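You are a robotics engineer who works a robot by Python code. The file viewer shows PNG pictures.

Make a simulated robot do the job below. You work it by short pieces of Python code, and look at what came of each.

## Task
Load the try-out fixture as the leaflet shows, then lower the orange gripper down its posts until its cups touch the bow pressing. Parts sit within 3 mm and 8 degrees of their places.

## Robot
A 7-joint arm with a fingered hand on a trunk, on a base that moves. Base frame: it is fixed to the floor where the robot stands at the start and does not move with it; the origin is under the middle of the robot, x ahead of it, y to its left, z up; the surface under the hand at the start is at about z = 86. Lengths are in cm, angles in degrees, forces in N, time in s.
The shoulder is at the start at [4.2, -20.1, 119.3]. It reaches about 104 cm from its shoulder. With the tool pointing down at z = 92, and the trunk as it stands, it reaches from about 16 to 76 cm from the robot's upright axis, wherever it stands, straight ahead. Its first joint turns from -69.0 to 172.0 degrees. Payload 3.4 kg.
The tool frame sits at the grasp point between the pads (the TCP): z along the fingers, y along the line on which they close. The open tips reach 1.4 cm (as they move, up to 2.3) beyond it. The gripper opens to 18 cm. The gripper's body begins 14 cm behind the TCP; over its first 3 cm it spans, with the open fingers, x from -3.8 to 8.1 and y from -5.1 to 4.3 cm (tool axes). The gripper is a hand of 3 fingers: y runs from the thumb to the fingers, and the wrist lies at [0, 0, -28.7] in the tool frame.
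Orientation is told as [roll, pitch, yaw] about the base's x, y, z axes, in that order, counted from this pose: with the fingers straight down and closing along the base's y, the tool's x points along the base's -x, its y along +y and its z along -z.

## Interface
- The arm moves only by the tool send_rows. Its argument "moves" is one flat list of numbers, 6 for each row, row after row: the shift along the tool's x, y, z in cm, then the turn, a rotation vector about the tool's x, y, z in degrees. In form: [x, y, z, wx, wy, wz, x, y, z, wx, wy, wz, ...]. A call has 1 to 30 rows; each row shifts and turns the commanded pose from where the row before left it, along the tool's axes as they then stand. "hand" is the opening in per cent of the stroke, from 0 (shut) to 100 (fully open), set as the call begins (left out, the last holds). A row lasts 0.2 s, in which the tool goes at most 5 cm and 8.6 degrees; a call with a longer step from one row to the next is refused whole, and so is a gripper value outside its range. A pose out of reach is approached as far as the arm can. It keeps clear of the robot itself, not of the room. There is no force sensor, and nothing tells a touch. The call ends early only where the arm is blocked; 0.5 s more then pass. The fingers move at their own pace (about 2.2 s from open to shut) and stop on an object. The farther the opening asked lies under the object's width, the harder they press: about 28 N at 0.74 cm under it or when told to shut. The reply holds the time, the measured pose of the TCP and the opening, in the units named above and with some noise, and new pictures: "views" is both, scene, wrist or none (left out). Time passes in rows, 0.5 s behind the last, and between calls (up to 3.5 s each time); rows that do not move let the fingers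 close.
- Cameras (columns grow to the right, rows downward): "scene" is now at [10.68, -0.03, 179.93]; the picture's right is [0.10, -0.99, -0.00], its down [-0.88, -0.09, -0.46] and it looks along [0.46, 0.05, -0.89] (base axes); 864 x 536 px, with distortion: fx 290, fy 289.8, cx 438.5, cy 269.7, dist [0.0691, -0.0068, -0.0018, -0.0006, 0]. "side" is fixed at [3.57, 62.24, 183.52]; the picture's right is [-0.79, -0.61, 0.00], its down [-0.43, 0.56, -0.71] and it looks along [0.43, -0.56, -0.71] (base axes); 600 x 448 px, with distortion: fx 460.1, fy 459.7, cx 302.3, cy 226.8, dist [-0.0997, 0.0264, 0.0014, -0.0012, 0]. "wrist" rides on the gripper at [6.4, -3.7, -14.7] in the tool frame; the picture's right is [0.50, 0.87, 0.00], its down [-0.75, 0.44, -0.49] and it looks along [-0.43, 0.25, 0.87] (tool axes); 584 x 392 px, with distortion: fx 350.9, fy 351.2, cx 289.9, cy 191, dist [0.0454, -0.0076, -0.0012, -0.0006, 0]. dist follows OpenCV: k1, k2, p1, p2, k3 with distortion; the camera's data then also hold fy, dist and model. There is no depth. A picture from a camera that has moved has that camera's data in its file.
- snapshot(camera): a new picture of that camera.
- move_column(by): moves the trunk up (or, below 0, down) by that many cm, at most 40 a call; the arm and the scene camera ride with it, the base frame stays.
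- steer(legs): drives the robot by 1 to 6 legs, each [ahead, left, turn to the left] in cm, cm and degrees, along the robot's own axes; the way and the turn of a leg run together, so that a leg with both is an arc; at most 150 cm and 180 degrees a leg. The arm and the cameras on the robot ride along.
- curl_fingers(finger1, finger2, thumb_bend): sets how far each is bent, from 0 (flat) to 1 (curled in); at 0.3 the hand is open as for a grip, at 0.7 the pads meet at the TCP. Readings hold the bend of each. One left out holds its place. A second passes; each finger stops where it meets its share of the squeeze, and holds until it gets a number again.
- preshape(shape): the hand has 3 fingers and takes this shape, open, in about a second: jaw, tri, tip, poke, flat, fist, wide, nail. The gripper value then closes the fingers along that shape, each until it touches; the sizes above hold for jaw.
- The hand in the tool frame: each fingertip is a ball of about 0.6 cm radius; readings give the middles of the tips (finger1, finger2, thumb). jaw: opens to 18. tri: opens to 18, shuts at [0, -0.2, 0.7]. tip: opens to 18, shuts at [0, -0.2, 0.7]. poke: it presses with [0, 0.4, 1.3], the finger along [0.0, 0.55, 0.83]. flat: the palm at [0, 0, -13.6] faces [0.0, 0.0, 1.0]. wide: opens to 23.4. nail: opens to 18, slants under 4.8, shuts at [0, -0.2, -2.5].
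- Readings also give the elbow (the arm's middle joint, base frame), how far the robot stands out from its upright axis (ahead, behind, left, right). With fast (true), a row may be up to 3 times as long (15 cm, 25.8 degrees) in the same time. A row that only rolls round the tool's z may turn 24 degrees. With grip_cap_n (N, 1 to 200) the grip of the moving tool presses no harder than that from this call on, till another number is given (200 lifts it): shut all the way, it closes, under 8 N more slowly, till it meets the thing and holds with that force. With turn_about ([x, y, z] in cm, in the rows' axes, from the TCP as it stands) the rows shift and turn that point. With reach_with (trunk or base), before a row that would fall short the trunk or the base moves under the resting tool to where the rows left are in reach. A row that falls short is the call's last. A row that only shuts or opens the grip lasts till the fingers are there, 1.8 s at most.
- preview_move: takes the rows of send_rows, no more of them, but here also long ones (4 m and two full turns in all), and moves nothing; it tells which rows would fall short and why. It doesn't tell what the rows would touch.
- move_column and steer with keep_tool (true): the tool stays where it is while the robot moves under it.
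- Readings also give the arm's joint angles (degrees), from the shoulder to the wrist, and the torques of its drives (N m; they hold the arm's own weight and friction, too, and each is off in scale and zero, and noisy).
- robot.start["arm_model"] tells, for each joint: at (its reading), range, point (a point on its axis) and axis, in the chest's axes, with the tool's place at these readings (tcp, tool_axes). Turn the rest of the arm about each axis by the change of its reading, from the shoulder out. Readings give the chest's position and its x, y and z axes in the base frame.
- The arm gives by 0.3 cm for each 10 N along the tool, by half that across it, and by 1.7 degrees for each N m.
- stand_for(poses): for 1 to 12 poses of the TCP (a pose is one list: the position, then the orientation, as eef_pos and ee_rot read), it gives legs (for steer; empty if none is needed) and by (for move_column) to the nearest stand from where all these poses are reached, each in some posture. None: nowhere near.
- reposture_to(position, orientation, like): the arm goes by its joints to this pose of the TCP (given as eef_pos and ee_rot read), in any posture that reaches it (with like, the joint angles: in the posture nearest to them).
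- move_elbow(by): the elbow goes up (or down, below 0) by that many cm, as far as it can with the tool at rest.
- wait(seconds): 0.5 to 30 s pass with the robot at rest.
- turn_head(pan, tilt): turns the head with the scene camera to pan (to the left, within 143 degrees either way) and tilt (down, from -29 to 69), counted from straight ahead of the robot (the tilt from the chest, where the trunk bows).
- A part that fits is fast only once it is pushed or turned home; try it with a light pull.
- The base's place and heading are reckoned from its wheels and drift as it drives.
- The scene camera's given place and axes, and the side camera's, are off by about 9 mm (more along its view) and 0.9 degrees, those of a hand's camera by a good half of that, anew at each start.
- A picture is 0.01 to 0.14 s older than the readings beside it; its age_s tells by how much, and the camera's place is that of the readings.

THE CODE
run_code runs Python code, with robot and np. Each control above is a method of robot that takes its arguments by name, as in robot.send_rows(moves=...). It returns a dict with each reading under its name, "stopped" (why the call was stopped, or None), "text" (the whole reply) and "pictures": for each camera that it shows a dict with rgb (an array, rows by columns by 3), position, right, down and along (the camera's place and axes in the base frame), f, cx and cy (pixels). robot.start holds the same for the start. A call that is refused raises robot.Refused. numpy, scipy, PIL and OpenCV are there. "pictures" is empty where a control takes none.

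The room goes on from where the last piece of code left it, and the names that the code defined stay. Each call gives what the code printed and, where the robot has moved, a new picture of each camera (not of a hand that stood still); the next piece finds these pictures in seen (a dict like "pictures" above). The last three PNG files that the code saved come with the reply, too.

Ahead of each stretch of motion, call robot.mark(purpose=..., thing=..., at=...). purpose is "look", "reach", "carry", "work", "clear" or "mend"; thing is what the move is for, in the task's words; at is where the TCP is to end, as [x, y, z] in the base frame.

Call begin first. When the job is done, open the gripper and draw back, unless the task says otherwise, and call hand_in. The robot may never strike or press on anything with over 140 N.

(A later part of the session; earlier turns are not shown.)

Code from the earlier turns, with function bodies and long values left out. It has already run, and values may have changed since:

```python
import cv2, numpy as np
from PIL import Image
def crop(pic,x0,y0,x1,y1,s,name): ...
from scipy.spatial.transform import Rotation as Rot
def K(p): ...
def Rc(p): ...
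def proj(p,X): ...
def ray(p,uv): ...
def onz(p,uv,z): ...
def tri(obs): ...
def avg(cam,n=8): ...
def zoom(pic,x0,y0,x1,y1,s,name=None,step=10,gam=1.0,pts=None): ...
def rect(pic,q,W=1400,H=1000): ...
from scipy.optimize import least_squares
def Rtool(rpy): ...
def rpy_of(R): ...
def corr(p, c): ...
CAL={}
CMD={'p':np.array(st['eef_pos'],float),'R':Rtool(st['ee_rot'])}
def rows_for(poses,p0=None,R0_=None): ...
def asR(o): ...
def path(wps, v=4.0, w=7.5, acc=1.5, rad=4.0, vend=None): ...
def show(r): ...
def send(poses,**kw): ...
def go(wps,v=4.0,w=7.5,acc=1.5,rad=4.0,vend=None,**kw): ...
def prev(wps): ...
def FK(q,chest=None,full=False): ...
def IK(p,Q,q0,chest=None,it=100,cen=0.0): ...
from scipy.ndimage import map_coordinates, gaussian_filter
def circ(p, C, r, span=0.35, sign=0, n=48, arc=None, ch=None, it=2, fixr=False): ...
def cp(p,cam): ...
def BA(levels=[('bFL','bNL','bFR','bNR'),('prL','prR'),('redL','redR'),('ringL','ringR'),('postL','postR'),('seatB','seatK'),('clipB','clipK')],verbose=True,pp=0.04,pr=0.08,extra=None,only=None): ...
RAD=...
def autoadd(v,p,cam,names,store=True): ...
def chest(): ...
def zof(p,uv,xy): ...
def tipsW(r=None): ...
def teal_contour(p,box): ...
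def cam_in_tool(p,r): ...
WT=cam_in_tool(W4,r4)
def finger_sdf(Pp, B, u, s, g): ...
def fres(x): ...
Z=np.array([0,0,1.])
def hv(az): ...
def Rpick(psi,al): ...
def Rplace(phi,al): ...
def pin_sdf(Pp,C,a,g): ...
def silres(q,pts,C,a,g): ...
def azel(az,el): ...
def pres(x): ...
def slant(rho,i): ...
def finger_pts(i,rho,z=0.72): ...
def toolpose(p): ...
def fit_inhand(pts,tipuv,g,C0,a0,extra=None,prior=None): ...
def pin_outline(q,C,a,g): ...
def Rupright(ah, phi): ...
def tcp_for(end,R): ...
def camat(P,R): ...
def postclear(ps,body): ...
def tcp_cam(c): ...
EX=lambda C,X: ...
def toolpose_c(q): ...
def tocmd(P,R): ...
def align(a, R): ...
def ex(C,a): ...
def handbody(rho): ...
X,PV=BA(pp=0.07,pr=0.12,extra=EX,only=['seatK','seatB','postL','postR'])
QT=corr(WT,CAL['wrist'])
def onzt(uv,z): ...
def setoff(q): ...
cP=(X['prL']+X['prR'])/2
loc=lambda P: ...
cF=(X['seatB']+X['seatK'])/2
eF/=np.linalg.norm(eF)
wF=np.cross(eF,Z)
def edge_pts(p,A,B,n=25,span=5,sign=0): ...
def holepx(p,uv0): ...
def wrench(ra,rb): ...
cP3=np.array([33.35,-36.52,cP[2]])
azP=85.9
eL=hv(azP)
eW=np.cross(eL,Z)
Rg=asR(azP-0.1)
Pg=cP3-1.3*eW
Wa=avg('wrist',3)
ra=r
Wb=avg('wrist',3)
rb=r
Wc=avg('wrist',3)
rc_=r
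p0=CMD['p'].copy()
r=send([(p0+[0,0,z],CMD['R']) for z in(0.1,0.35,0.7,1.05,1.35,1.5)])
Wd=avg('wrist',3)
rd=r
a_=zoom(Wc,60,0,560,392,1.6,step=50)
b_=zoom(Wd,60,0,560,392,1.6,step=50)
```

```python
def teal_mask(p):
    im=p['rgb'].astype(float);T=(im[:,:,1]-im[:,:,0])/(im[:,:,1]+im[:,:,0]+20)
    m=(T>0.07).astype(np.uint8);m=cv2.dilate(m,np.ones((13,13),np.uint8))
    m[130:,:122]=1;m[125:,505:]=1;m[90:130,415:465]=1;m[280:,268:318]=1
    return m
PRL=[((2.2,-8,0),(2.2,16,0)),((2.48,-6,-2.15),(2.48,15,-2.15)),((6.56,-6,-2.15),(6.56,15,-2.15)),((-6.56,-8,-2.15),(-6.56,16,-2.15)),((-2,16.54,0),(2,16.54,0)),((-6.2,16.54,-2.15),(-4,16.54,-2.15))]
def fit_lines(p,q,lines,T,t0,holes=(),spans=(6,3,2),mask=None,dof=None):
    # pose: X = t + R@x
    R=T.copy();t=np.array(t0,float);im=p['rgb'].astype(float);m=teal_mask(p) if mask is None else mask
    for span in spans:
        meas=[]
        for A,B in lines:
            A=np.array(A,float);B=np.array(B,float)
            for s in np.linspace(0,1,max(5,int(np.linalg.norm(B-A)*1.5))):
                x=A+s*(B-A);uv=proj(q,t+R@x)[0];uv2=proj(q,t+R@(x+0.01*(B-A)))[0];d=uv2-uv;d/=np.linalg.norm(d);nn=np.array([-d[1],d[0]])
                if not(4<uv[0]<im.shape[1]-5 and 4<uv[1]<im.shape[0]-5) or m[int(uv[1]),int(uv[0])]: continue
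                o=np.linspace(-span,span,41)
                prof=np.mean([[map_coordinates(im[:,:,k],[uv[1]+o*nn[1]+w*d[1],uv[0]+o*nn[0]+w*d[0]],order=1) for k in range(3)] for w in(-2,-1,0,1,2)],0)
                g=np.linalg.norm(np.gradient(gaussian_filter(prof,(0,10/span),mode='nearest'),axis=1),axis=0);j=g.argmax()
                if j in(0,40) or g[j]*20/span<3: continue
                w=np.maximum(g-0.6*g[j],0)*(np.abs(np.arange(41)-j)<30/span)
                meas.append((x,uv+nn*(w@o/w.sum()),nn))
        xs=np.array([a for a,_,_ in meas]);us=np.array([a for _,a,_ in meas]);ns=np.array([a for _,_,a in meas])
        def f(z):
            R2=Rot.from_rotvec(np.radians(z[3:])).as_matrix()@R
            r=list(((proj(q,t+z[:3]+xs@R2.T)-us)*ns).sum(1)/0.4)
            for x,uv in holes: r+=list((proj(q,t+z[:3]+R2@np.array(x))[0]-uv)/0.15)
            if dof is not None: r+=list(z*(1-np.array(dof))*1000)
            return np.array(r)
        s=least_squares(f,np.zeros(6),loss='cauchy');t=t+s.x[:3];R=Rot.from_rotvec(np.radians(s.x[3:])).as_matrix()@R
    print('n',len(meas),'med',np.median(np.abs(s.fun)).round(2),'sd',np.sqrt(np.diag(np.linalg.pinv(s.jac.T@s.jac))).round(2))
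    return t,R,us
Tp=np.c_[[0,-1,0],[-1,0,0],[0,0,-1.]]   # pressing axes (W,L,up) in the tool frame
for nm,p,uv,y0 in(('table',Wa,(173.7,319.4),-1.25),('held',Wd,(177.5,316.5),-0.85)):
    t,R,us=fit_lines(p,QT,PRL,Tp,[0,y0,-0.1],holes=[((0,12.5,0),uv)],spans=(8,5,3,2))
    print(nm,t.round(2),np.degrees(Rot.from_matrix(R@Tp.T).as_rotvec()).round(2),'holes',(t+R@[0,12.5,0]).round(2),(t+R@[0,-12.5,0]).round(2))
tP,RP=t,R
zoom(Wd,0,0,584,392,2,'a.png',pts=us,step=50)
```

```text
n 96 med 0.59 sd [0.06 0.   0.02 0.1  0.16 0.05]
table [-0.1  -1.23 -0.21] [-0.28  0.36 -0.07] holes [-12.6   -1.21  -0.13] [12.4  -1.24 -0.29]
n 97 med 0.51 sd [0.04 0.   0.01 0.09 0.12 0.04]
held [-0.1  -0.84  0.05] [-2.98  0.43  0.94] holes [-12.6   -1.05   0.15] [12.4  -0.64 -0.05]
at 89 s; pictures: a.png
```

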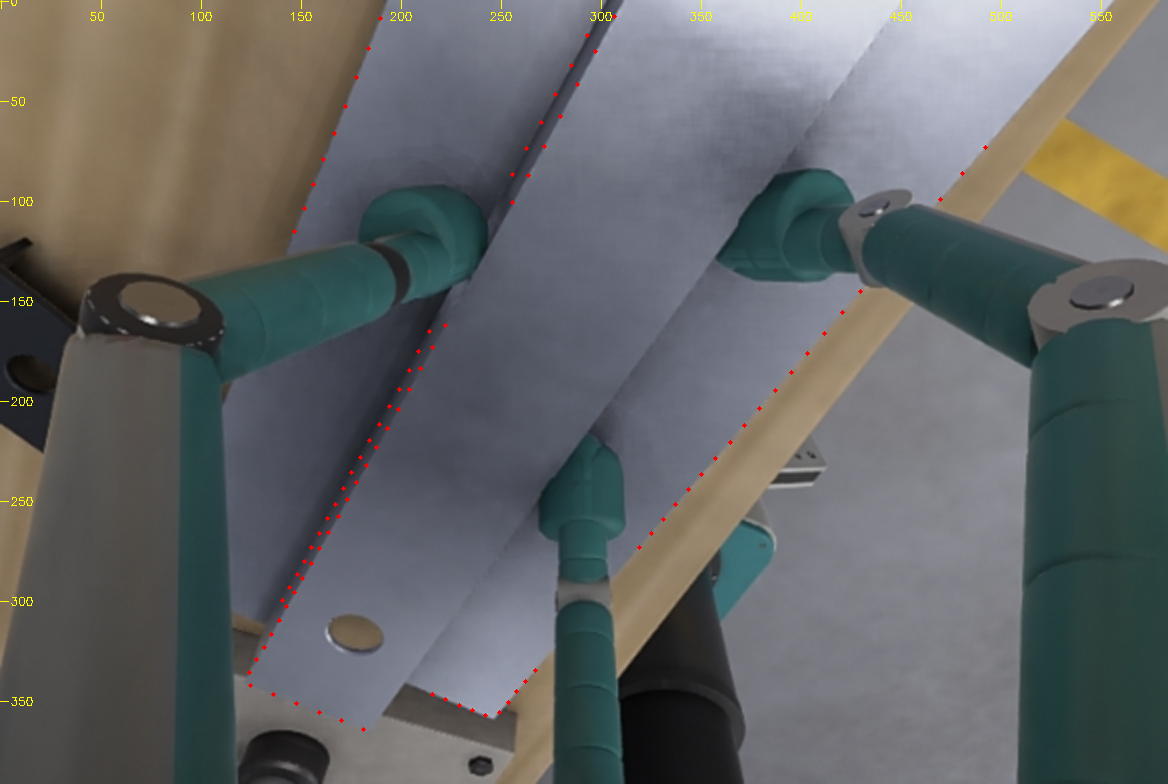

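```python
Rw=np.c_[wF,eF,Z];RP2=Rot.from_rotvec(np.radians([0,-0.2,0])).as_matrix()@RP
Rf=Rw@RP2.T
def tcpP(z,d=(0,0)): return np.array([cF[0]+d[0],cF[1]+d[1],z])-Rf@tP
print(rpy_of(Rf),tcpP(95.3))
robot.mark(purpose='carry',thing='bow pressing',at=list(map(float,tcpP(95.3).round(1))))
pbody=np.array([tP+RP@[a_,b_,c_] for a_,c_ in((-6.5,-2.3),(-4,-2.3),(-2.4,-2.3),(0,0),(2.4,-2.3),(4,-2.3),(6.5,-2.3)) for b_ in np.arange(-16.5,16.6,0.5)])
ps=path([((33,-35,110.8),Rf),(tcpP(110.8,(0,0.3)),Rf),(tcpP(100.8),Rf)],v=3.6,acc=0.6,vend=0.5,rad=8)
print(len(ps),postclear(ps,pbody))
assert postclear(ps,pbody)>2.2
print(robot.preview_move(moves=rows_for(ps))['text'])
r=send(ps)
W25=avg('wrist',6);r25=r;S25=avg('scene',8);D25=avg('side',8)
q=cp(W25,'wrist');Pt,Rt=toolpose_c(q)
uv,_,_=holepx(W25,(177.5,316.5));print(uv)
t,R,us=fit_lines(W25,QT,PRL,RP,tP,holes=[((0,12.5,0),uv)],spans=(4,3,2))
print(t.round(2),np.degrees(Rot.from_matrix(R@Tp.T).as_rotvec()).round(2))
print('holes',(Pt+Rt@(t+R@[0,12.5,0])).round(2),(Pt+Rt@(t+R@[0,-12.5,0])).round(2),X['seatB'].round(2),X['seatK'].round(2))
```

```text
[-2.98487828 -0.20260415 90.43939279] [33.37991441  8.95570816 95.3067086 ]
26 3.7506423995955456
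every row is in reach
fingertips at the last pose, as now bent (base frame): [[31.5, 5.5, 100.0], [31.6, 12.5, 100.0], [37.0, 9.0, 99.8]]
t 94.6 pos [33.54, 8.91, 100.85] rot [-3.0, -0.5, 90.3] w 4.93 stopped None
  cmd [ 33.38   8.96 100.81] [-3.  -0.2 90.4] tips [[3.38, 1.98, 0.71], [-3.67, 1.72, 0.8], [-0.05, -3.41, 1.24]] bend [0.55, 0.55, 0.62]
  q [110.3, 30.9, -107.6, 125.6, -83.8, 74.5, 91.4] tau [21.08, 1.33, 8.17, -2.06, 0.59, 0.02, -0.04] elbow [35.6, -25.4, 138.83] chest [1.14, 11.78, 128.48]
[176.3 315.7]
n 95 med 0.52 sd [0.06 0.   0.02 0.09 0.12 0.04]
[-0.22 -0.88  0.13] [-3.31  0.65  1.18]
holes [ 34.52  21.56 100.68] [ 34.11  -3.44 100.83] [34.33 21.56 94.36] [34.12 -3.44 94.37]
at 95 s; pictures: scene, wrist, side
```

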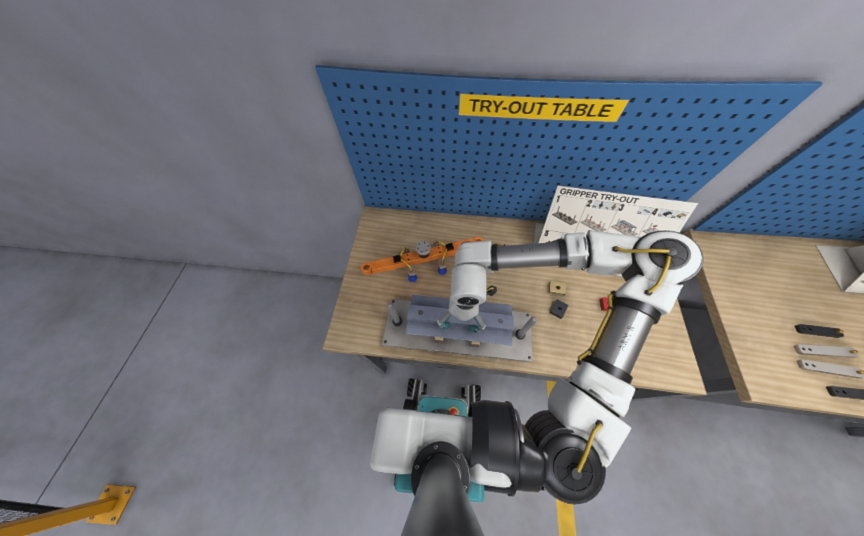

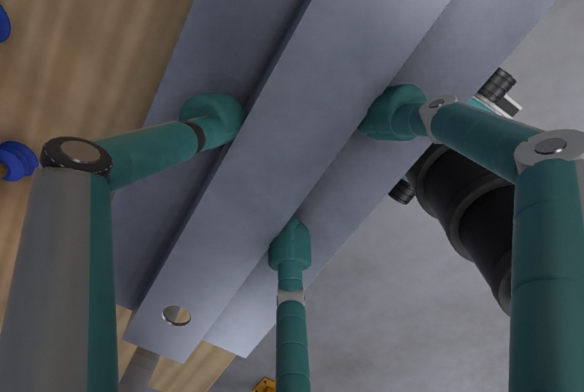

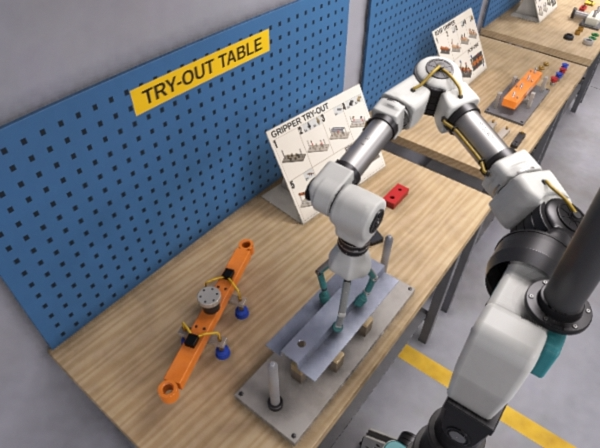

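```python
def refine_view(p,cam,names,sig=(0.08,0.12)):
    q=cp(p,cam);U={}
    for n in names:
        try:
            C,rr,e,uv,_=circ(q,X[n],RAD[n],span=0.5,it=3)
            if np.linalg.norm(C-X[n])<0.45: U[n]=uv
        except Exception: pass
    f=lambda z:np.r_[((proj(corr(p,CAL[cam]+z),[X[n] for n in U])-np.array(list(U.values())))/(0.25 if cam!='wrist' else 0.4)).ravel(),z/np.array([sig[0]]*3+[sig[1]]*3)]
    s=least_squares(f,np.zeros(6),loss='soft_l1');print(cam,list(U),s.x.round(2),'rms',np.sqrt(np.mean(s.fun[:-6]**2)).round(2))
    return corr(p,CAL[cam]+s.x)
sq=refine_view(S25,'scene',['bFL','bNL','bFR','bNR','clipB','clipK']);dq=cp(D25,'side')
hL=Pt+Rt@(t+R@[0,12.5,0]);hR=Pt+Rt@(t+R@[0,-12.5,0])
for nm,qq,h,rr in(('scene L',sq,hL,0.8),('scene R',sq,hR,0.65),('side L',dq,hL,0.8)):
    C,r_,e,uv,_=circ(qq,h,rr,span=0.5,it=3);print(nm,C.round(2),round(r_,2),round(e,3))
a_=zoom(S25,380,285,540,365,7,pts=proj(sq,[hL,hR]));Image.fromarray(a_).save('a.png')
zoom(D25,255,300,345,400,9,'b.png',pts=proj(dq,[hL]))
```

```text
scene ['bFL', 'bNL', 'bFR', 'bNR', 'clipB', 'clipK'] [ 0.01  0.01  0.01 -0.    0.02 -0.02] rms 0.69
scene L [ 34.53  21.55 100.68] 0.81 0.032
scene R [ 34.24  -3.51 100.83] 0.73 0.048
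side L [ 34.49  21.5  100.68] 0.74 0.028
at 95 s; pictures: a.png, b.png
```

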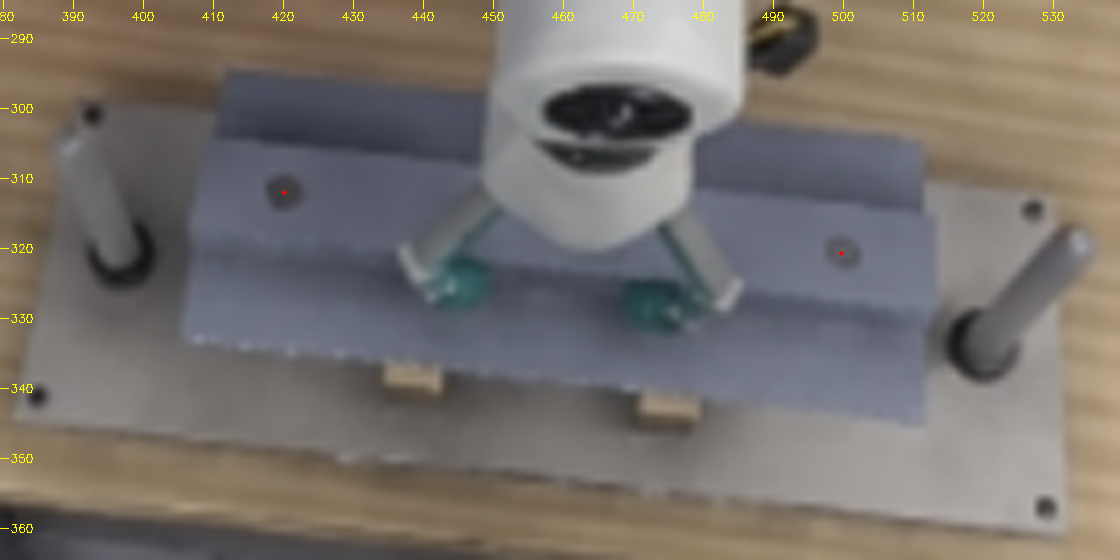

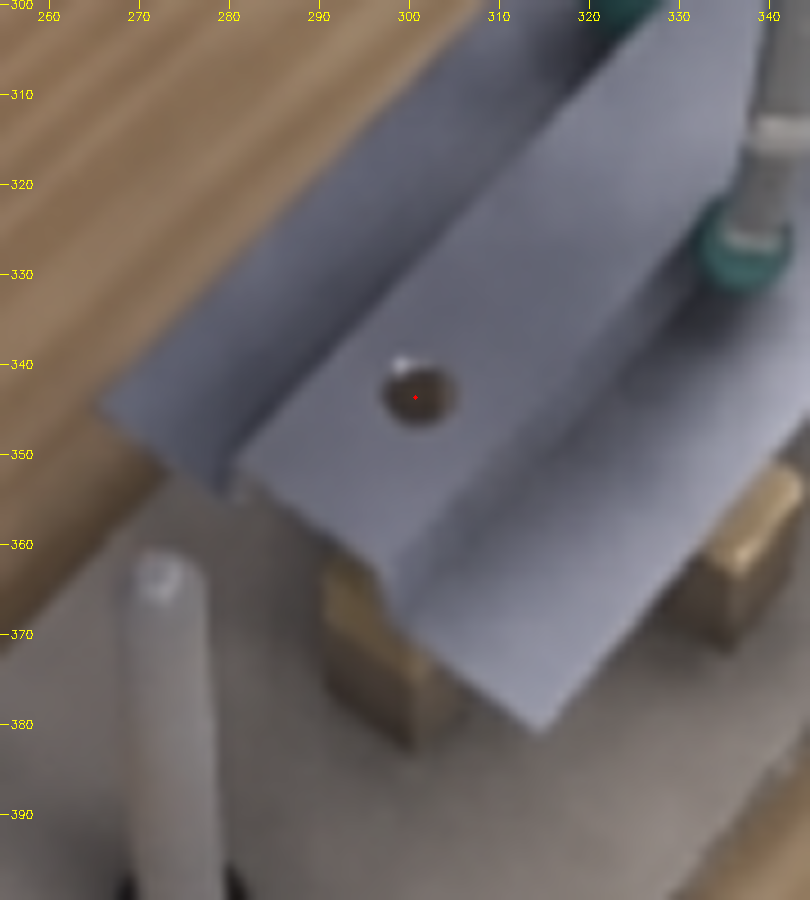

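```python
Rn=Rot.from_euler('z',0.3,degrees=True).as_matrix()@CMD['R'];p1=CMD['p']+[-0.125,0.03,0]
r=go([(p1+[0,0,-1.5],Rn),(p1+[0,0,-3.75],Rn)],v=1.0,acc=0.5,vend=0.25,rad=0.5)
W26=avg('wrist',6);r26=r;S26=avg('scene',8);D26=avg('side',8)
print(wrench(r25,r26))
a_=zoom(W26,140,285,215,350,10,gam=0.8);b_=zoom(S26,480,305,519,344,650/39);c_=zoom(D26,282,335,321,374,650/39)
Image.fromarray(np.hstack([a_,b_[:650],c_[:650]])).save('a.png')
```

```text
t 96.3 pos [33.4, 8.97, 97.2] rot [-2.9, -0.4, 90.8] w 4.93 stopped None
  cmd [33.25  8.99 97.06] [-3.  -0.2 90.7] tips [[3.38, 1.98, 0.71], [-3.67, 1.72, 0.8], [-0.05, -3.41, 1.24]] bend [0.55, 0.55, 0.62]
  q [106.6, 29.9, -110.0, 125.4, -88.9, 72.4, 92.6] tau [20.37, 1.05, 8.09, -1.6, 0.61, -0.06, 0.0] elbow [36.53, -24.59, 136.89] chest [1.15, 11.79, 128.48]
[ 0.4 -0.3  1.3]
at 96 s; pictures: scene, wrist, side
```

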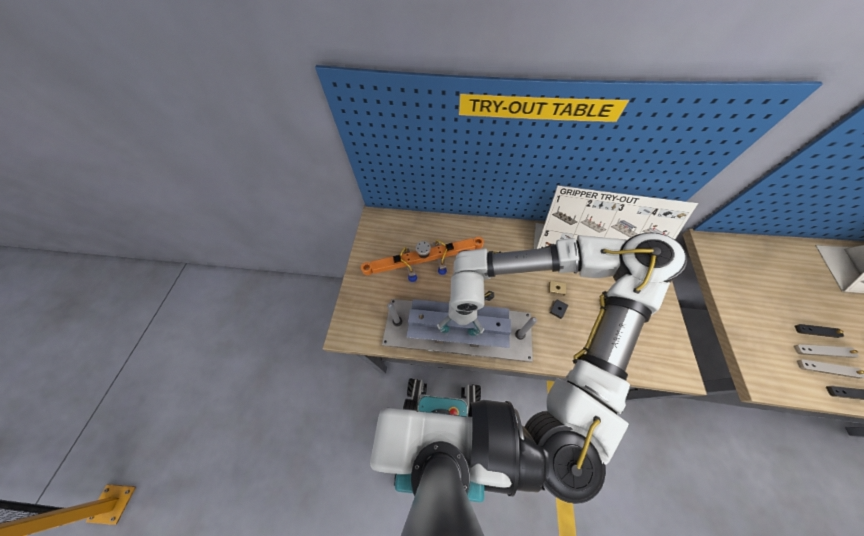

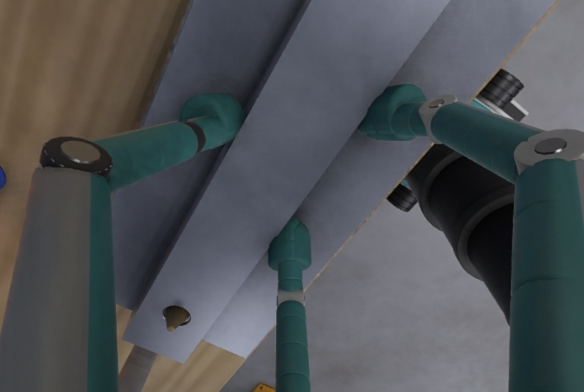

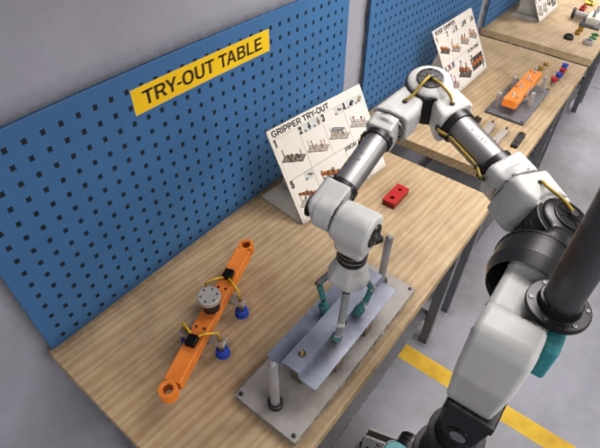

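```python
a_=zoom(W26,140,285,215,350,10,gam=0.8);b_=zoom(S26,478,303,518,343,16);c_=zoom(D26,282,335,322,375,16)
Image.fromarray(np.hstack([a_[:640],b_,c_])).save('b.png')
```

```text
at 96 s; pictures: none, as the robot has not moved
```

View /workdir/runs/start0/b.png

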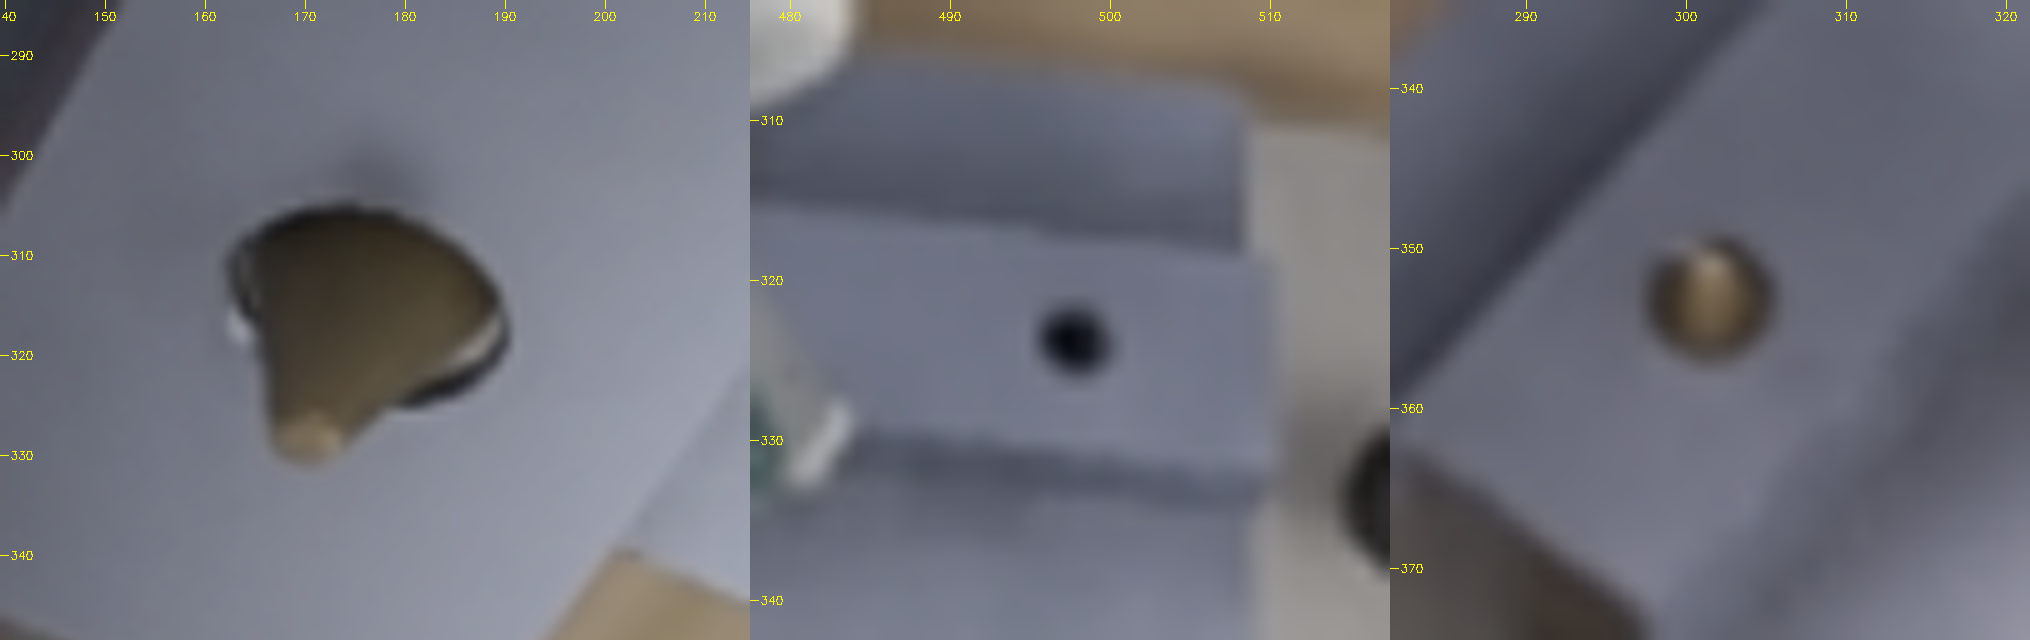

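```python
p0=CMD['p'].copy()
r=send([(p0+[-0.03,0,-z],Rn) for z in(0.15,0.45,0.8,1.15,1.45,1.7,1.85)])
W27=avg('wrist',6);r27=r
print(wrench(r25,r27))
q=cp(W27,'wrist');Pt,Rt=toolpose_c(q)
t,R,us=fit_lines(W27,QT,PRL,R,t,spans=(4,3,2))
print(t.round(2),np.degrees(Rot.from_matrix(R@Tp.T).as_rotvec()).round(2))
print('holes',(Pt+Rt@(t+R@[0,12.5,0])).round(2),(Pt+Rt@(t+R@[0,-12.5,0])).round(2),'up',(Rt@R[:,2]).round(3))
zoom(W27,110,270,260,380,8,'a.png',gam=0.8)
```

```text
t 98.1 pos [33.39, 8.97, 95.45] rot [-3.0, -0.5, 90.9] w 4.92 stopped None
  cmd [33.22  8.99 95.21] [-3.  -0.2 90.7] tips [[3.4, 1.97, 0.69], [-3.75, 1.7, 0.65], [0.05, -3.45, 1.22]] bend [0.56, 0.55, 0.62]
  q [104.9, 29.5, -111.1, 125.4, -91.4, 71.5, 93.5] tau [18.29, 0.98, 6.24, -0.85, 0.86, 0.17, -0.07] elbow [36.71, -24.26, 135.83] chest [1.13, 11.81, 128.49]
[2.1 0.7 5.8]
n 99 med 0.51 sd [0.08 0.   0.01 0.09 0.17 0.04]
[-0.06 -0.94  0.1 ] [-3.23  0.49  1.29]
holes [34.3  21.52 95.39] [34.09 -3.48 95.39] up [ 0.004 -0.     1.   ]
at 98 s; pictures: scene, wrist, side, a.png
```

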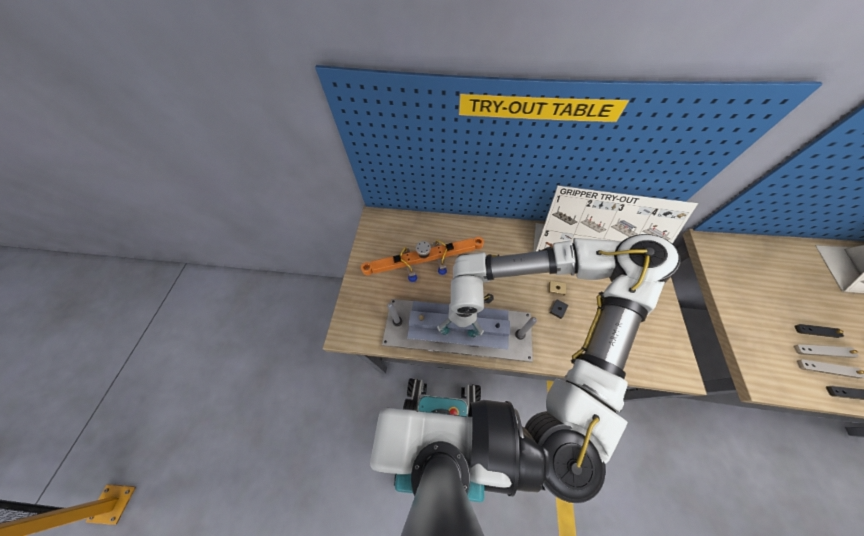

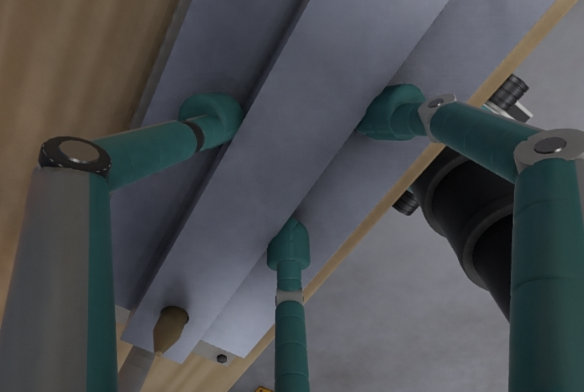

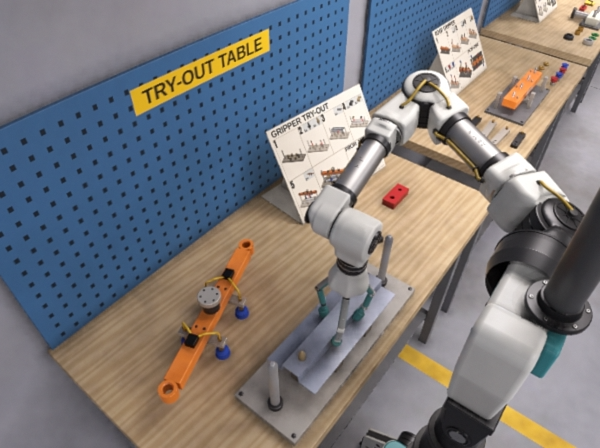

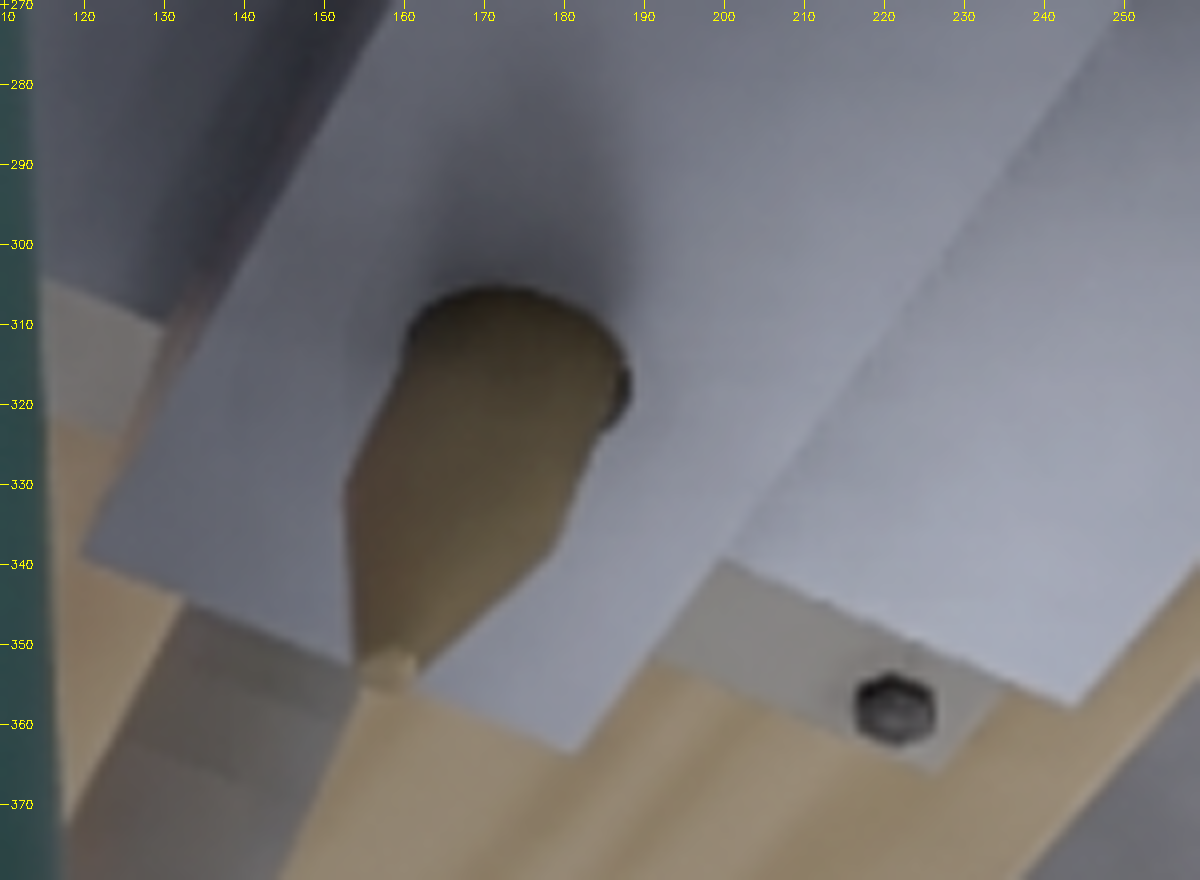

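```python
robot.mark(purpose='clear',thing='bow pressing',at=[34,8.5,101.5])
ps1=[(CMD['p'].copy(),CMD['R'])]*2+path([(CMD['p']+[0.3,-0.2,5.5],CMD['R'])],v=2.5,acc=0.8,vend=3)
r=send(ps1,hand=50)
W28=avg('wrist',4);S28=avg('scene',6);D28=avg('side',6)
azB=85.0
PgB=X['clipB']-2.35*hv(azB);PgB[2]=88.03;RgB=asR(azB+90)
robot.mark(purpose='reach',thing='brass saddle',at=list(map(float,PgB.round(1))))
ps=path([((46,-2,103),115),(PgB+[-0.5,3,11],asR(168)),(PgB+[0,0,5.5],RgB)],v=4.4,acc=1.1,vend=0.8,rad=8)
print(len(ps),postclear(ps,handbody(5.1)))
assert postclear(ps,handbody(5.1))>3
r=send(ps,hand=45)
W29=avg('wrist',6);r29=r
zoom(W28,0,0,584,392,2,'a.png',step=50)
```

```text
t 101.6 pos [33.73, 8.65, 100.87] rot [-3.0, -0.4, 90.9] w 9.11 stopped None
  cmd [ 33.52   8.79 100.71] [-3.  -0.2 90.7] tips [[4.5, 2.62, 0.68], [-4.54, 2.62, 0.75], [-0.1, -5.2, 0.79]] bend [0.5, 0.5, 0.5]
  q [110.3, 31.4, -107.6, 125.5, -83.7, 74.5, 90.3] tau [19.78, 0.8, 7.26, -2.49, 0.59, 0.13, -0.08] elbow [35.59, -25.26, 138.94] chest [0.82, 11.75, 128.25]
18 7.900470992287542
t 105.7 pos [53.44, -29.47, 93.48] rot [-0.2, -0.3, 175.0] w 8.05 stopped None
  cmd [ 53.39 -29.38  93.53] [  0.   0. 175.] tips [[4.06, 2.33, 0.69], [-4.02, 2.39, 0.69], [0.03, -4.69, 0.65]] bend [0.52, 0.52, 0.52]
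  q [99.0, 66.1, -110.0, 83.5, -85.4, 77.8, -68.6] tau [18.47, -1.66, 8.56, -1.7, 0.54, -0.07, -0.06] elbow [21.13, -41.75, 130.27] chest [0.9, 11.41, 128.53]
at 106 s; pictures: scene, wrist, side, a.png
```

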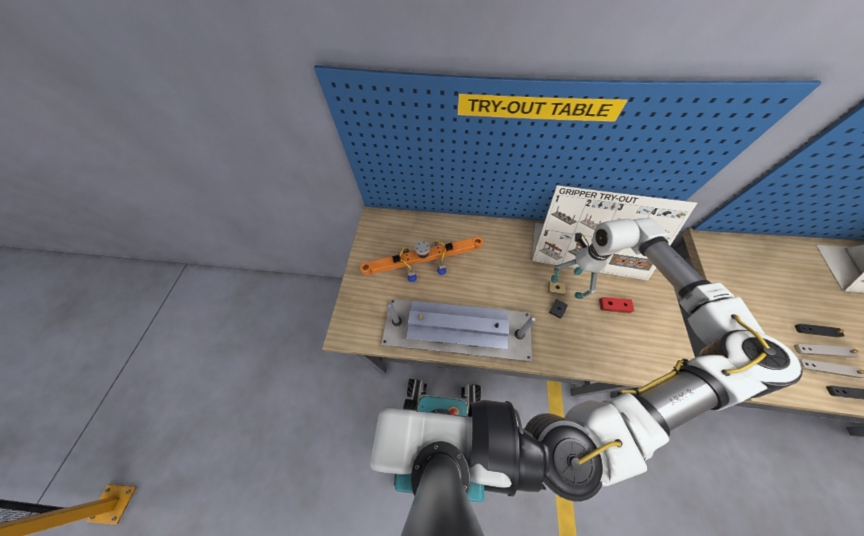

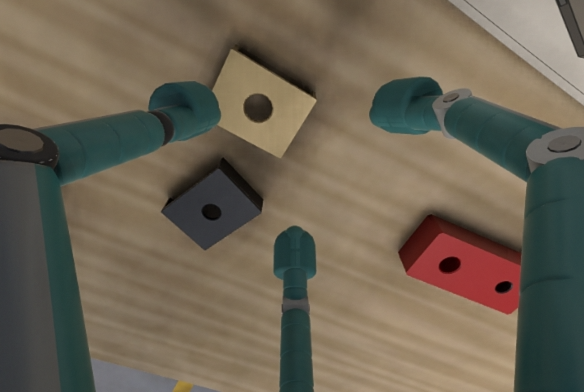

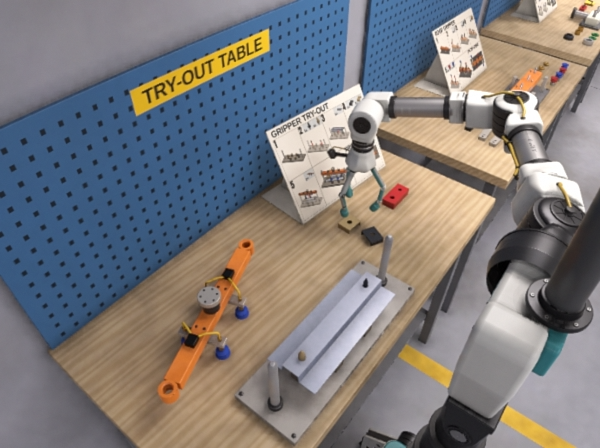

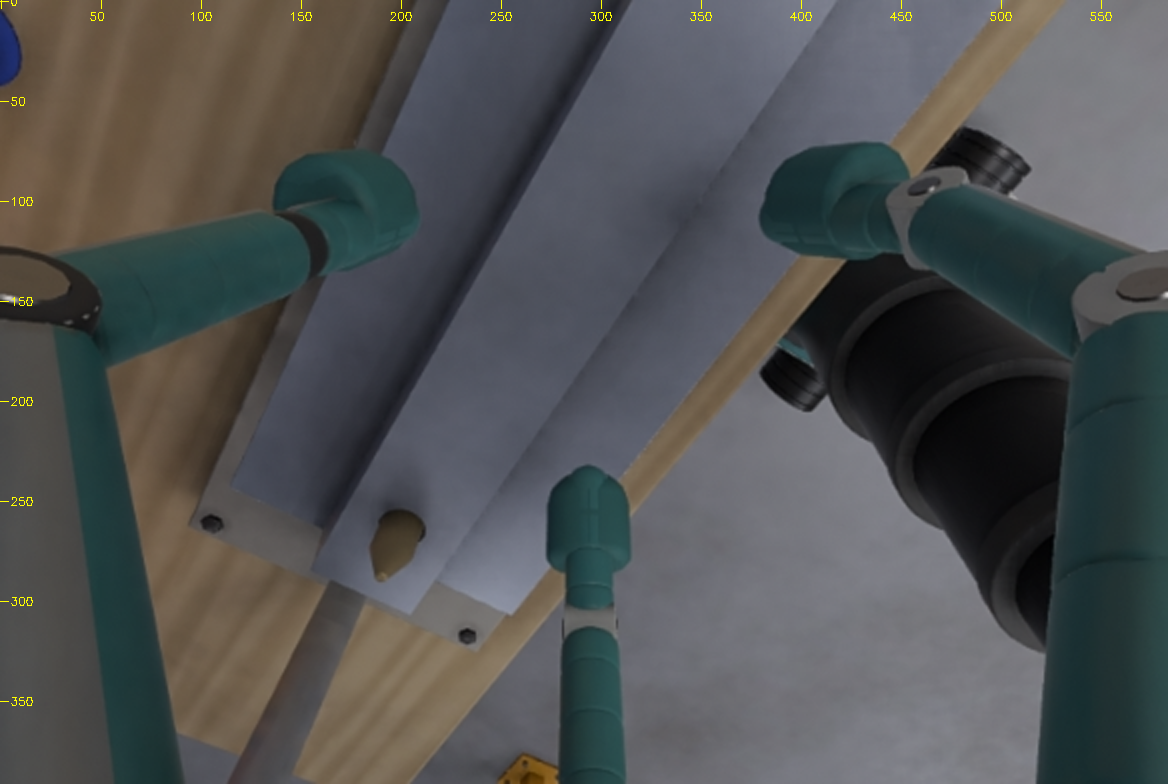

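```python
for n in('prL','prR'): pass
autoadd('W29',W29,'wrist',['clipB','clipK','redL','redR'])
autoadd('W28',W28,'wrist',['bFL','bNL'])
X,PV=BA(pp=0.07,pr=0.12,extra=EX,only=['seatK','seatB','postL','postR','clipB','clipK','bFL','bNL'],verbose=False)
print(CAL['wrist'].round(2),{n:X[n].round(2) for n in['seatK','seatB','postL','postR','clipB','clipK']})
QT=corr(WT,CAL['wrist']);q=PV['W29']
a_=zoom(W29,200,35,330,170,6,gam=0.8);b_=zoom(W29,150,140,280,275,6,gam=0.5)
Image.fromarray(np.hstack([a_,b_])).save('a.png')
for n,pts in(('clipB',[(231.5,49),(316,99.5),(280.5,157.5)]),('clipK',[(218,167.5),(262,210.5),(205.5,249.5),(162,211.5)])):
    Pq=onz(q,pts,X[n][2]);e=np.roll(Pq,-1,0)-Pq;print(n,Pq.round(2).tolist(),np.linalg.norm(e,axis=1).round(2),np.degrees(np.arctan2(e[:,1],e[:,0])).round(1))
```

```text
W29 clipB [-0.19 -0.08  0.  ] 0.88 0.007 [257.7 107.9]
W29 clipK [-0.2 -0.1  0. ] 0.69 0.005 [211.1 211.7]
W29 redL [-0.22 -0.12  0.  ] 0.78 0.009 [449.2 264.5]
W29 redR [-0.26 -0.19  0.  ] 0.62 0.01 [503.1 286.8]
W28 bFL [ 0.05 -0.16  0.  ] 0.57 0.027 [105.7 261.6]
W28 bNL [ 0.1  -0.14  0.  ] 0.57 0.028 [233.5 317.8]
[-0.29  0.31 -0.25 -0.19  0.22  0.11] {'seatK': array([34.12, -3.45, 94.36]), 'seatB': array([34.35, 21.53, 94.35]), 'postL': array([ 34.4 ,  30.57, 105.44]), 'postR': array([ 34.05, -12.44, 105.43]), 'clipB': array([ 53.58, -27.07,  87.77]), 'clipK': array([ 45.33, -26.9 ,  87.77])}
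clipB [[55.99, -24.53, 87.77], [55.5, -30.01, 87.77], [51.2, -29.64, 87.77]] [5.5  4.32 7.  ] [-95.1 175.   46.8]
clipK [[48.81, -26.22, 87.77], [46.93, -30.13, 87.77], [41.93, -27.63, 87.77], [43.9, -23.8, 87.77]] [4.34 5.59 4.3  5.47] [-115.7  153.5   62.7  -26.2]
at 106 s; pictures: a.png
```

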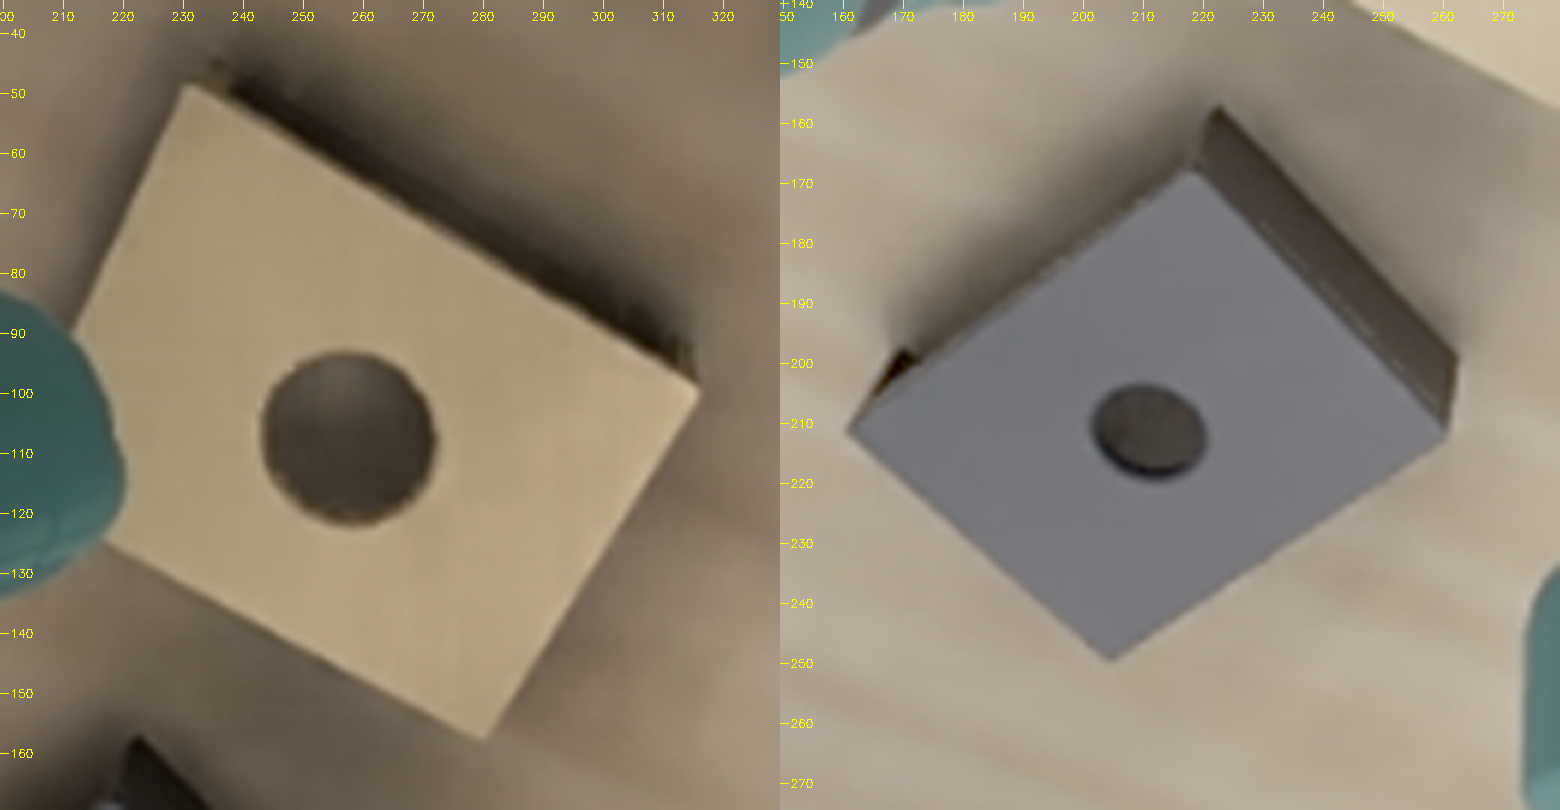

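```python
Pt,Rt=setoff(PV['W29'])
r=robot.curl_fingers(finger1=0.643,finger2=0.643,thumb_bend=0.435);show(r)
T_=np.array(r['fingertips']);yf=T_[:2,1].mean();xf=T_[:2,0].mean()
PgB=X['clipB']-RgB@np.array([xf,yf-0.85-2.78,0]);PgB[2]=88.03
r=go([tocmd(PgB+[0,0,2.5],RgB),tocmd(PgB,RgB)],v=1.8,acc=0.8,vend=0.4,rad=1,grip_cap_n=10)
Wa=avg('wrist',3);ra=r
def holeT(p,uv0,z,r0):
    q=dict(QT);q['rgb']=p['rgb'];C,rr,e,uv,_=circ(q,onz(QT,uv0,z)[0],r0,span=0.5,it=4);return C,rr,e,uv
uv0=proj(QT,[xf,yf-3.63,0.26])[0];C,rr,e,uv=holeT(Wa,uv0,0.26,0.87);print(C.round(2),rr,e)
assert np.linalg.norm(C[:2]-[xf,yf-3.63])<0.35
r=robot.curl_fingers(thumb_bend=0.6);show(r)
Wb=avg('wrist',3);rb=r
a_=zoom(Wa,130,40,400,260,3.4,step=20);b_=zoom(Wb,130,40,400,260,3.4,step=20)
Image.fromarray(np.hstack([a_,b_])).save('a.png')
```

```text
meas [ 53.5  -29.49  93.51] [-2.3000e-01 -1.4000e-01  1.7494e+02] off [-0.11  0.11  0.02]
t 106.6 pos [53.43, -29.45, 93.48] rot [-0.1, -0.2, 175.0] w 6.37 stopped None
  cmd [ 53.39 -29.38  93.53] [  0.   0. 175.] tips [[1.64, 1.0, 0.83], [-1.79, 0.99, 0.73], [0.0, -6.75, 0.61]] bend [0.64, 0.64, 0.43]
  q [99.0, 66.1, -110.1, 83.6, -85.4, 77.8, -68.5] tau [19.1, -1.12, 8.62, -1.46, 0.6, 0.03, -0.06] elbow [21.13, -41.75, 130.27] chest [0.89, 11.41, 128.53]
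t 108.4 pos [53.42, -29.68, 88.0] rot [0.2, 0.2, 174.8] w 6.37 stopped None
  cmd [ 53.31 -29.59  88.05] [2.000e-01 1.000e-01 1.751e+02] tips [[1.64, 1.0, 0.83], [-1.79, 0.99, 0.73], [0.0, -6.75, 0.61]] bend [0.64, 0.64, 0.43]
  q [94.0, 64.9, -112.2, 81.9, -86.5, 70.8, -68.5] tau [18.52, 0.04, 8.38, -1.3, 0.5, -0.08, -0.03] elbow [21.4, -41.79, 128.53] chest [0.97, 11.35, 128.73]
[-0.1  -2.65  0.26] 0.8890794912216585 0.007066746730558016
t 110.3 pos [53.46, -29.51, 88.14] rot [0.2, 0.2, 174.8] w 5.13 stopped None
  cmd [ 53.31 -29.59  88.05] [2.000e-01 1.000e-01 1.751e+02] tips [[1.77, 1.0, 0.76], [-1.78, 1.13, 0.71], [0.04, -5.36, 0.78]] bend [0.64, 0.64, 0.47]
  q [94.1, 64.9, -112.1, 82.1, -86.6, 70.9, -68.4] tau [20.11, 0.69, 8.94, -1.08, 0.61, 0.06, 0.0] elbow [21.4, -41.79, 128.53] chest [0.98, 11.35, 128.73]
at 110 s; pictures: scene, wrist, side, a.png
```

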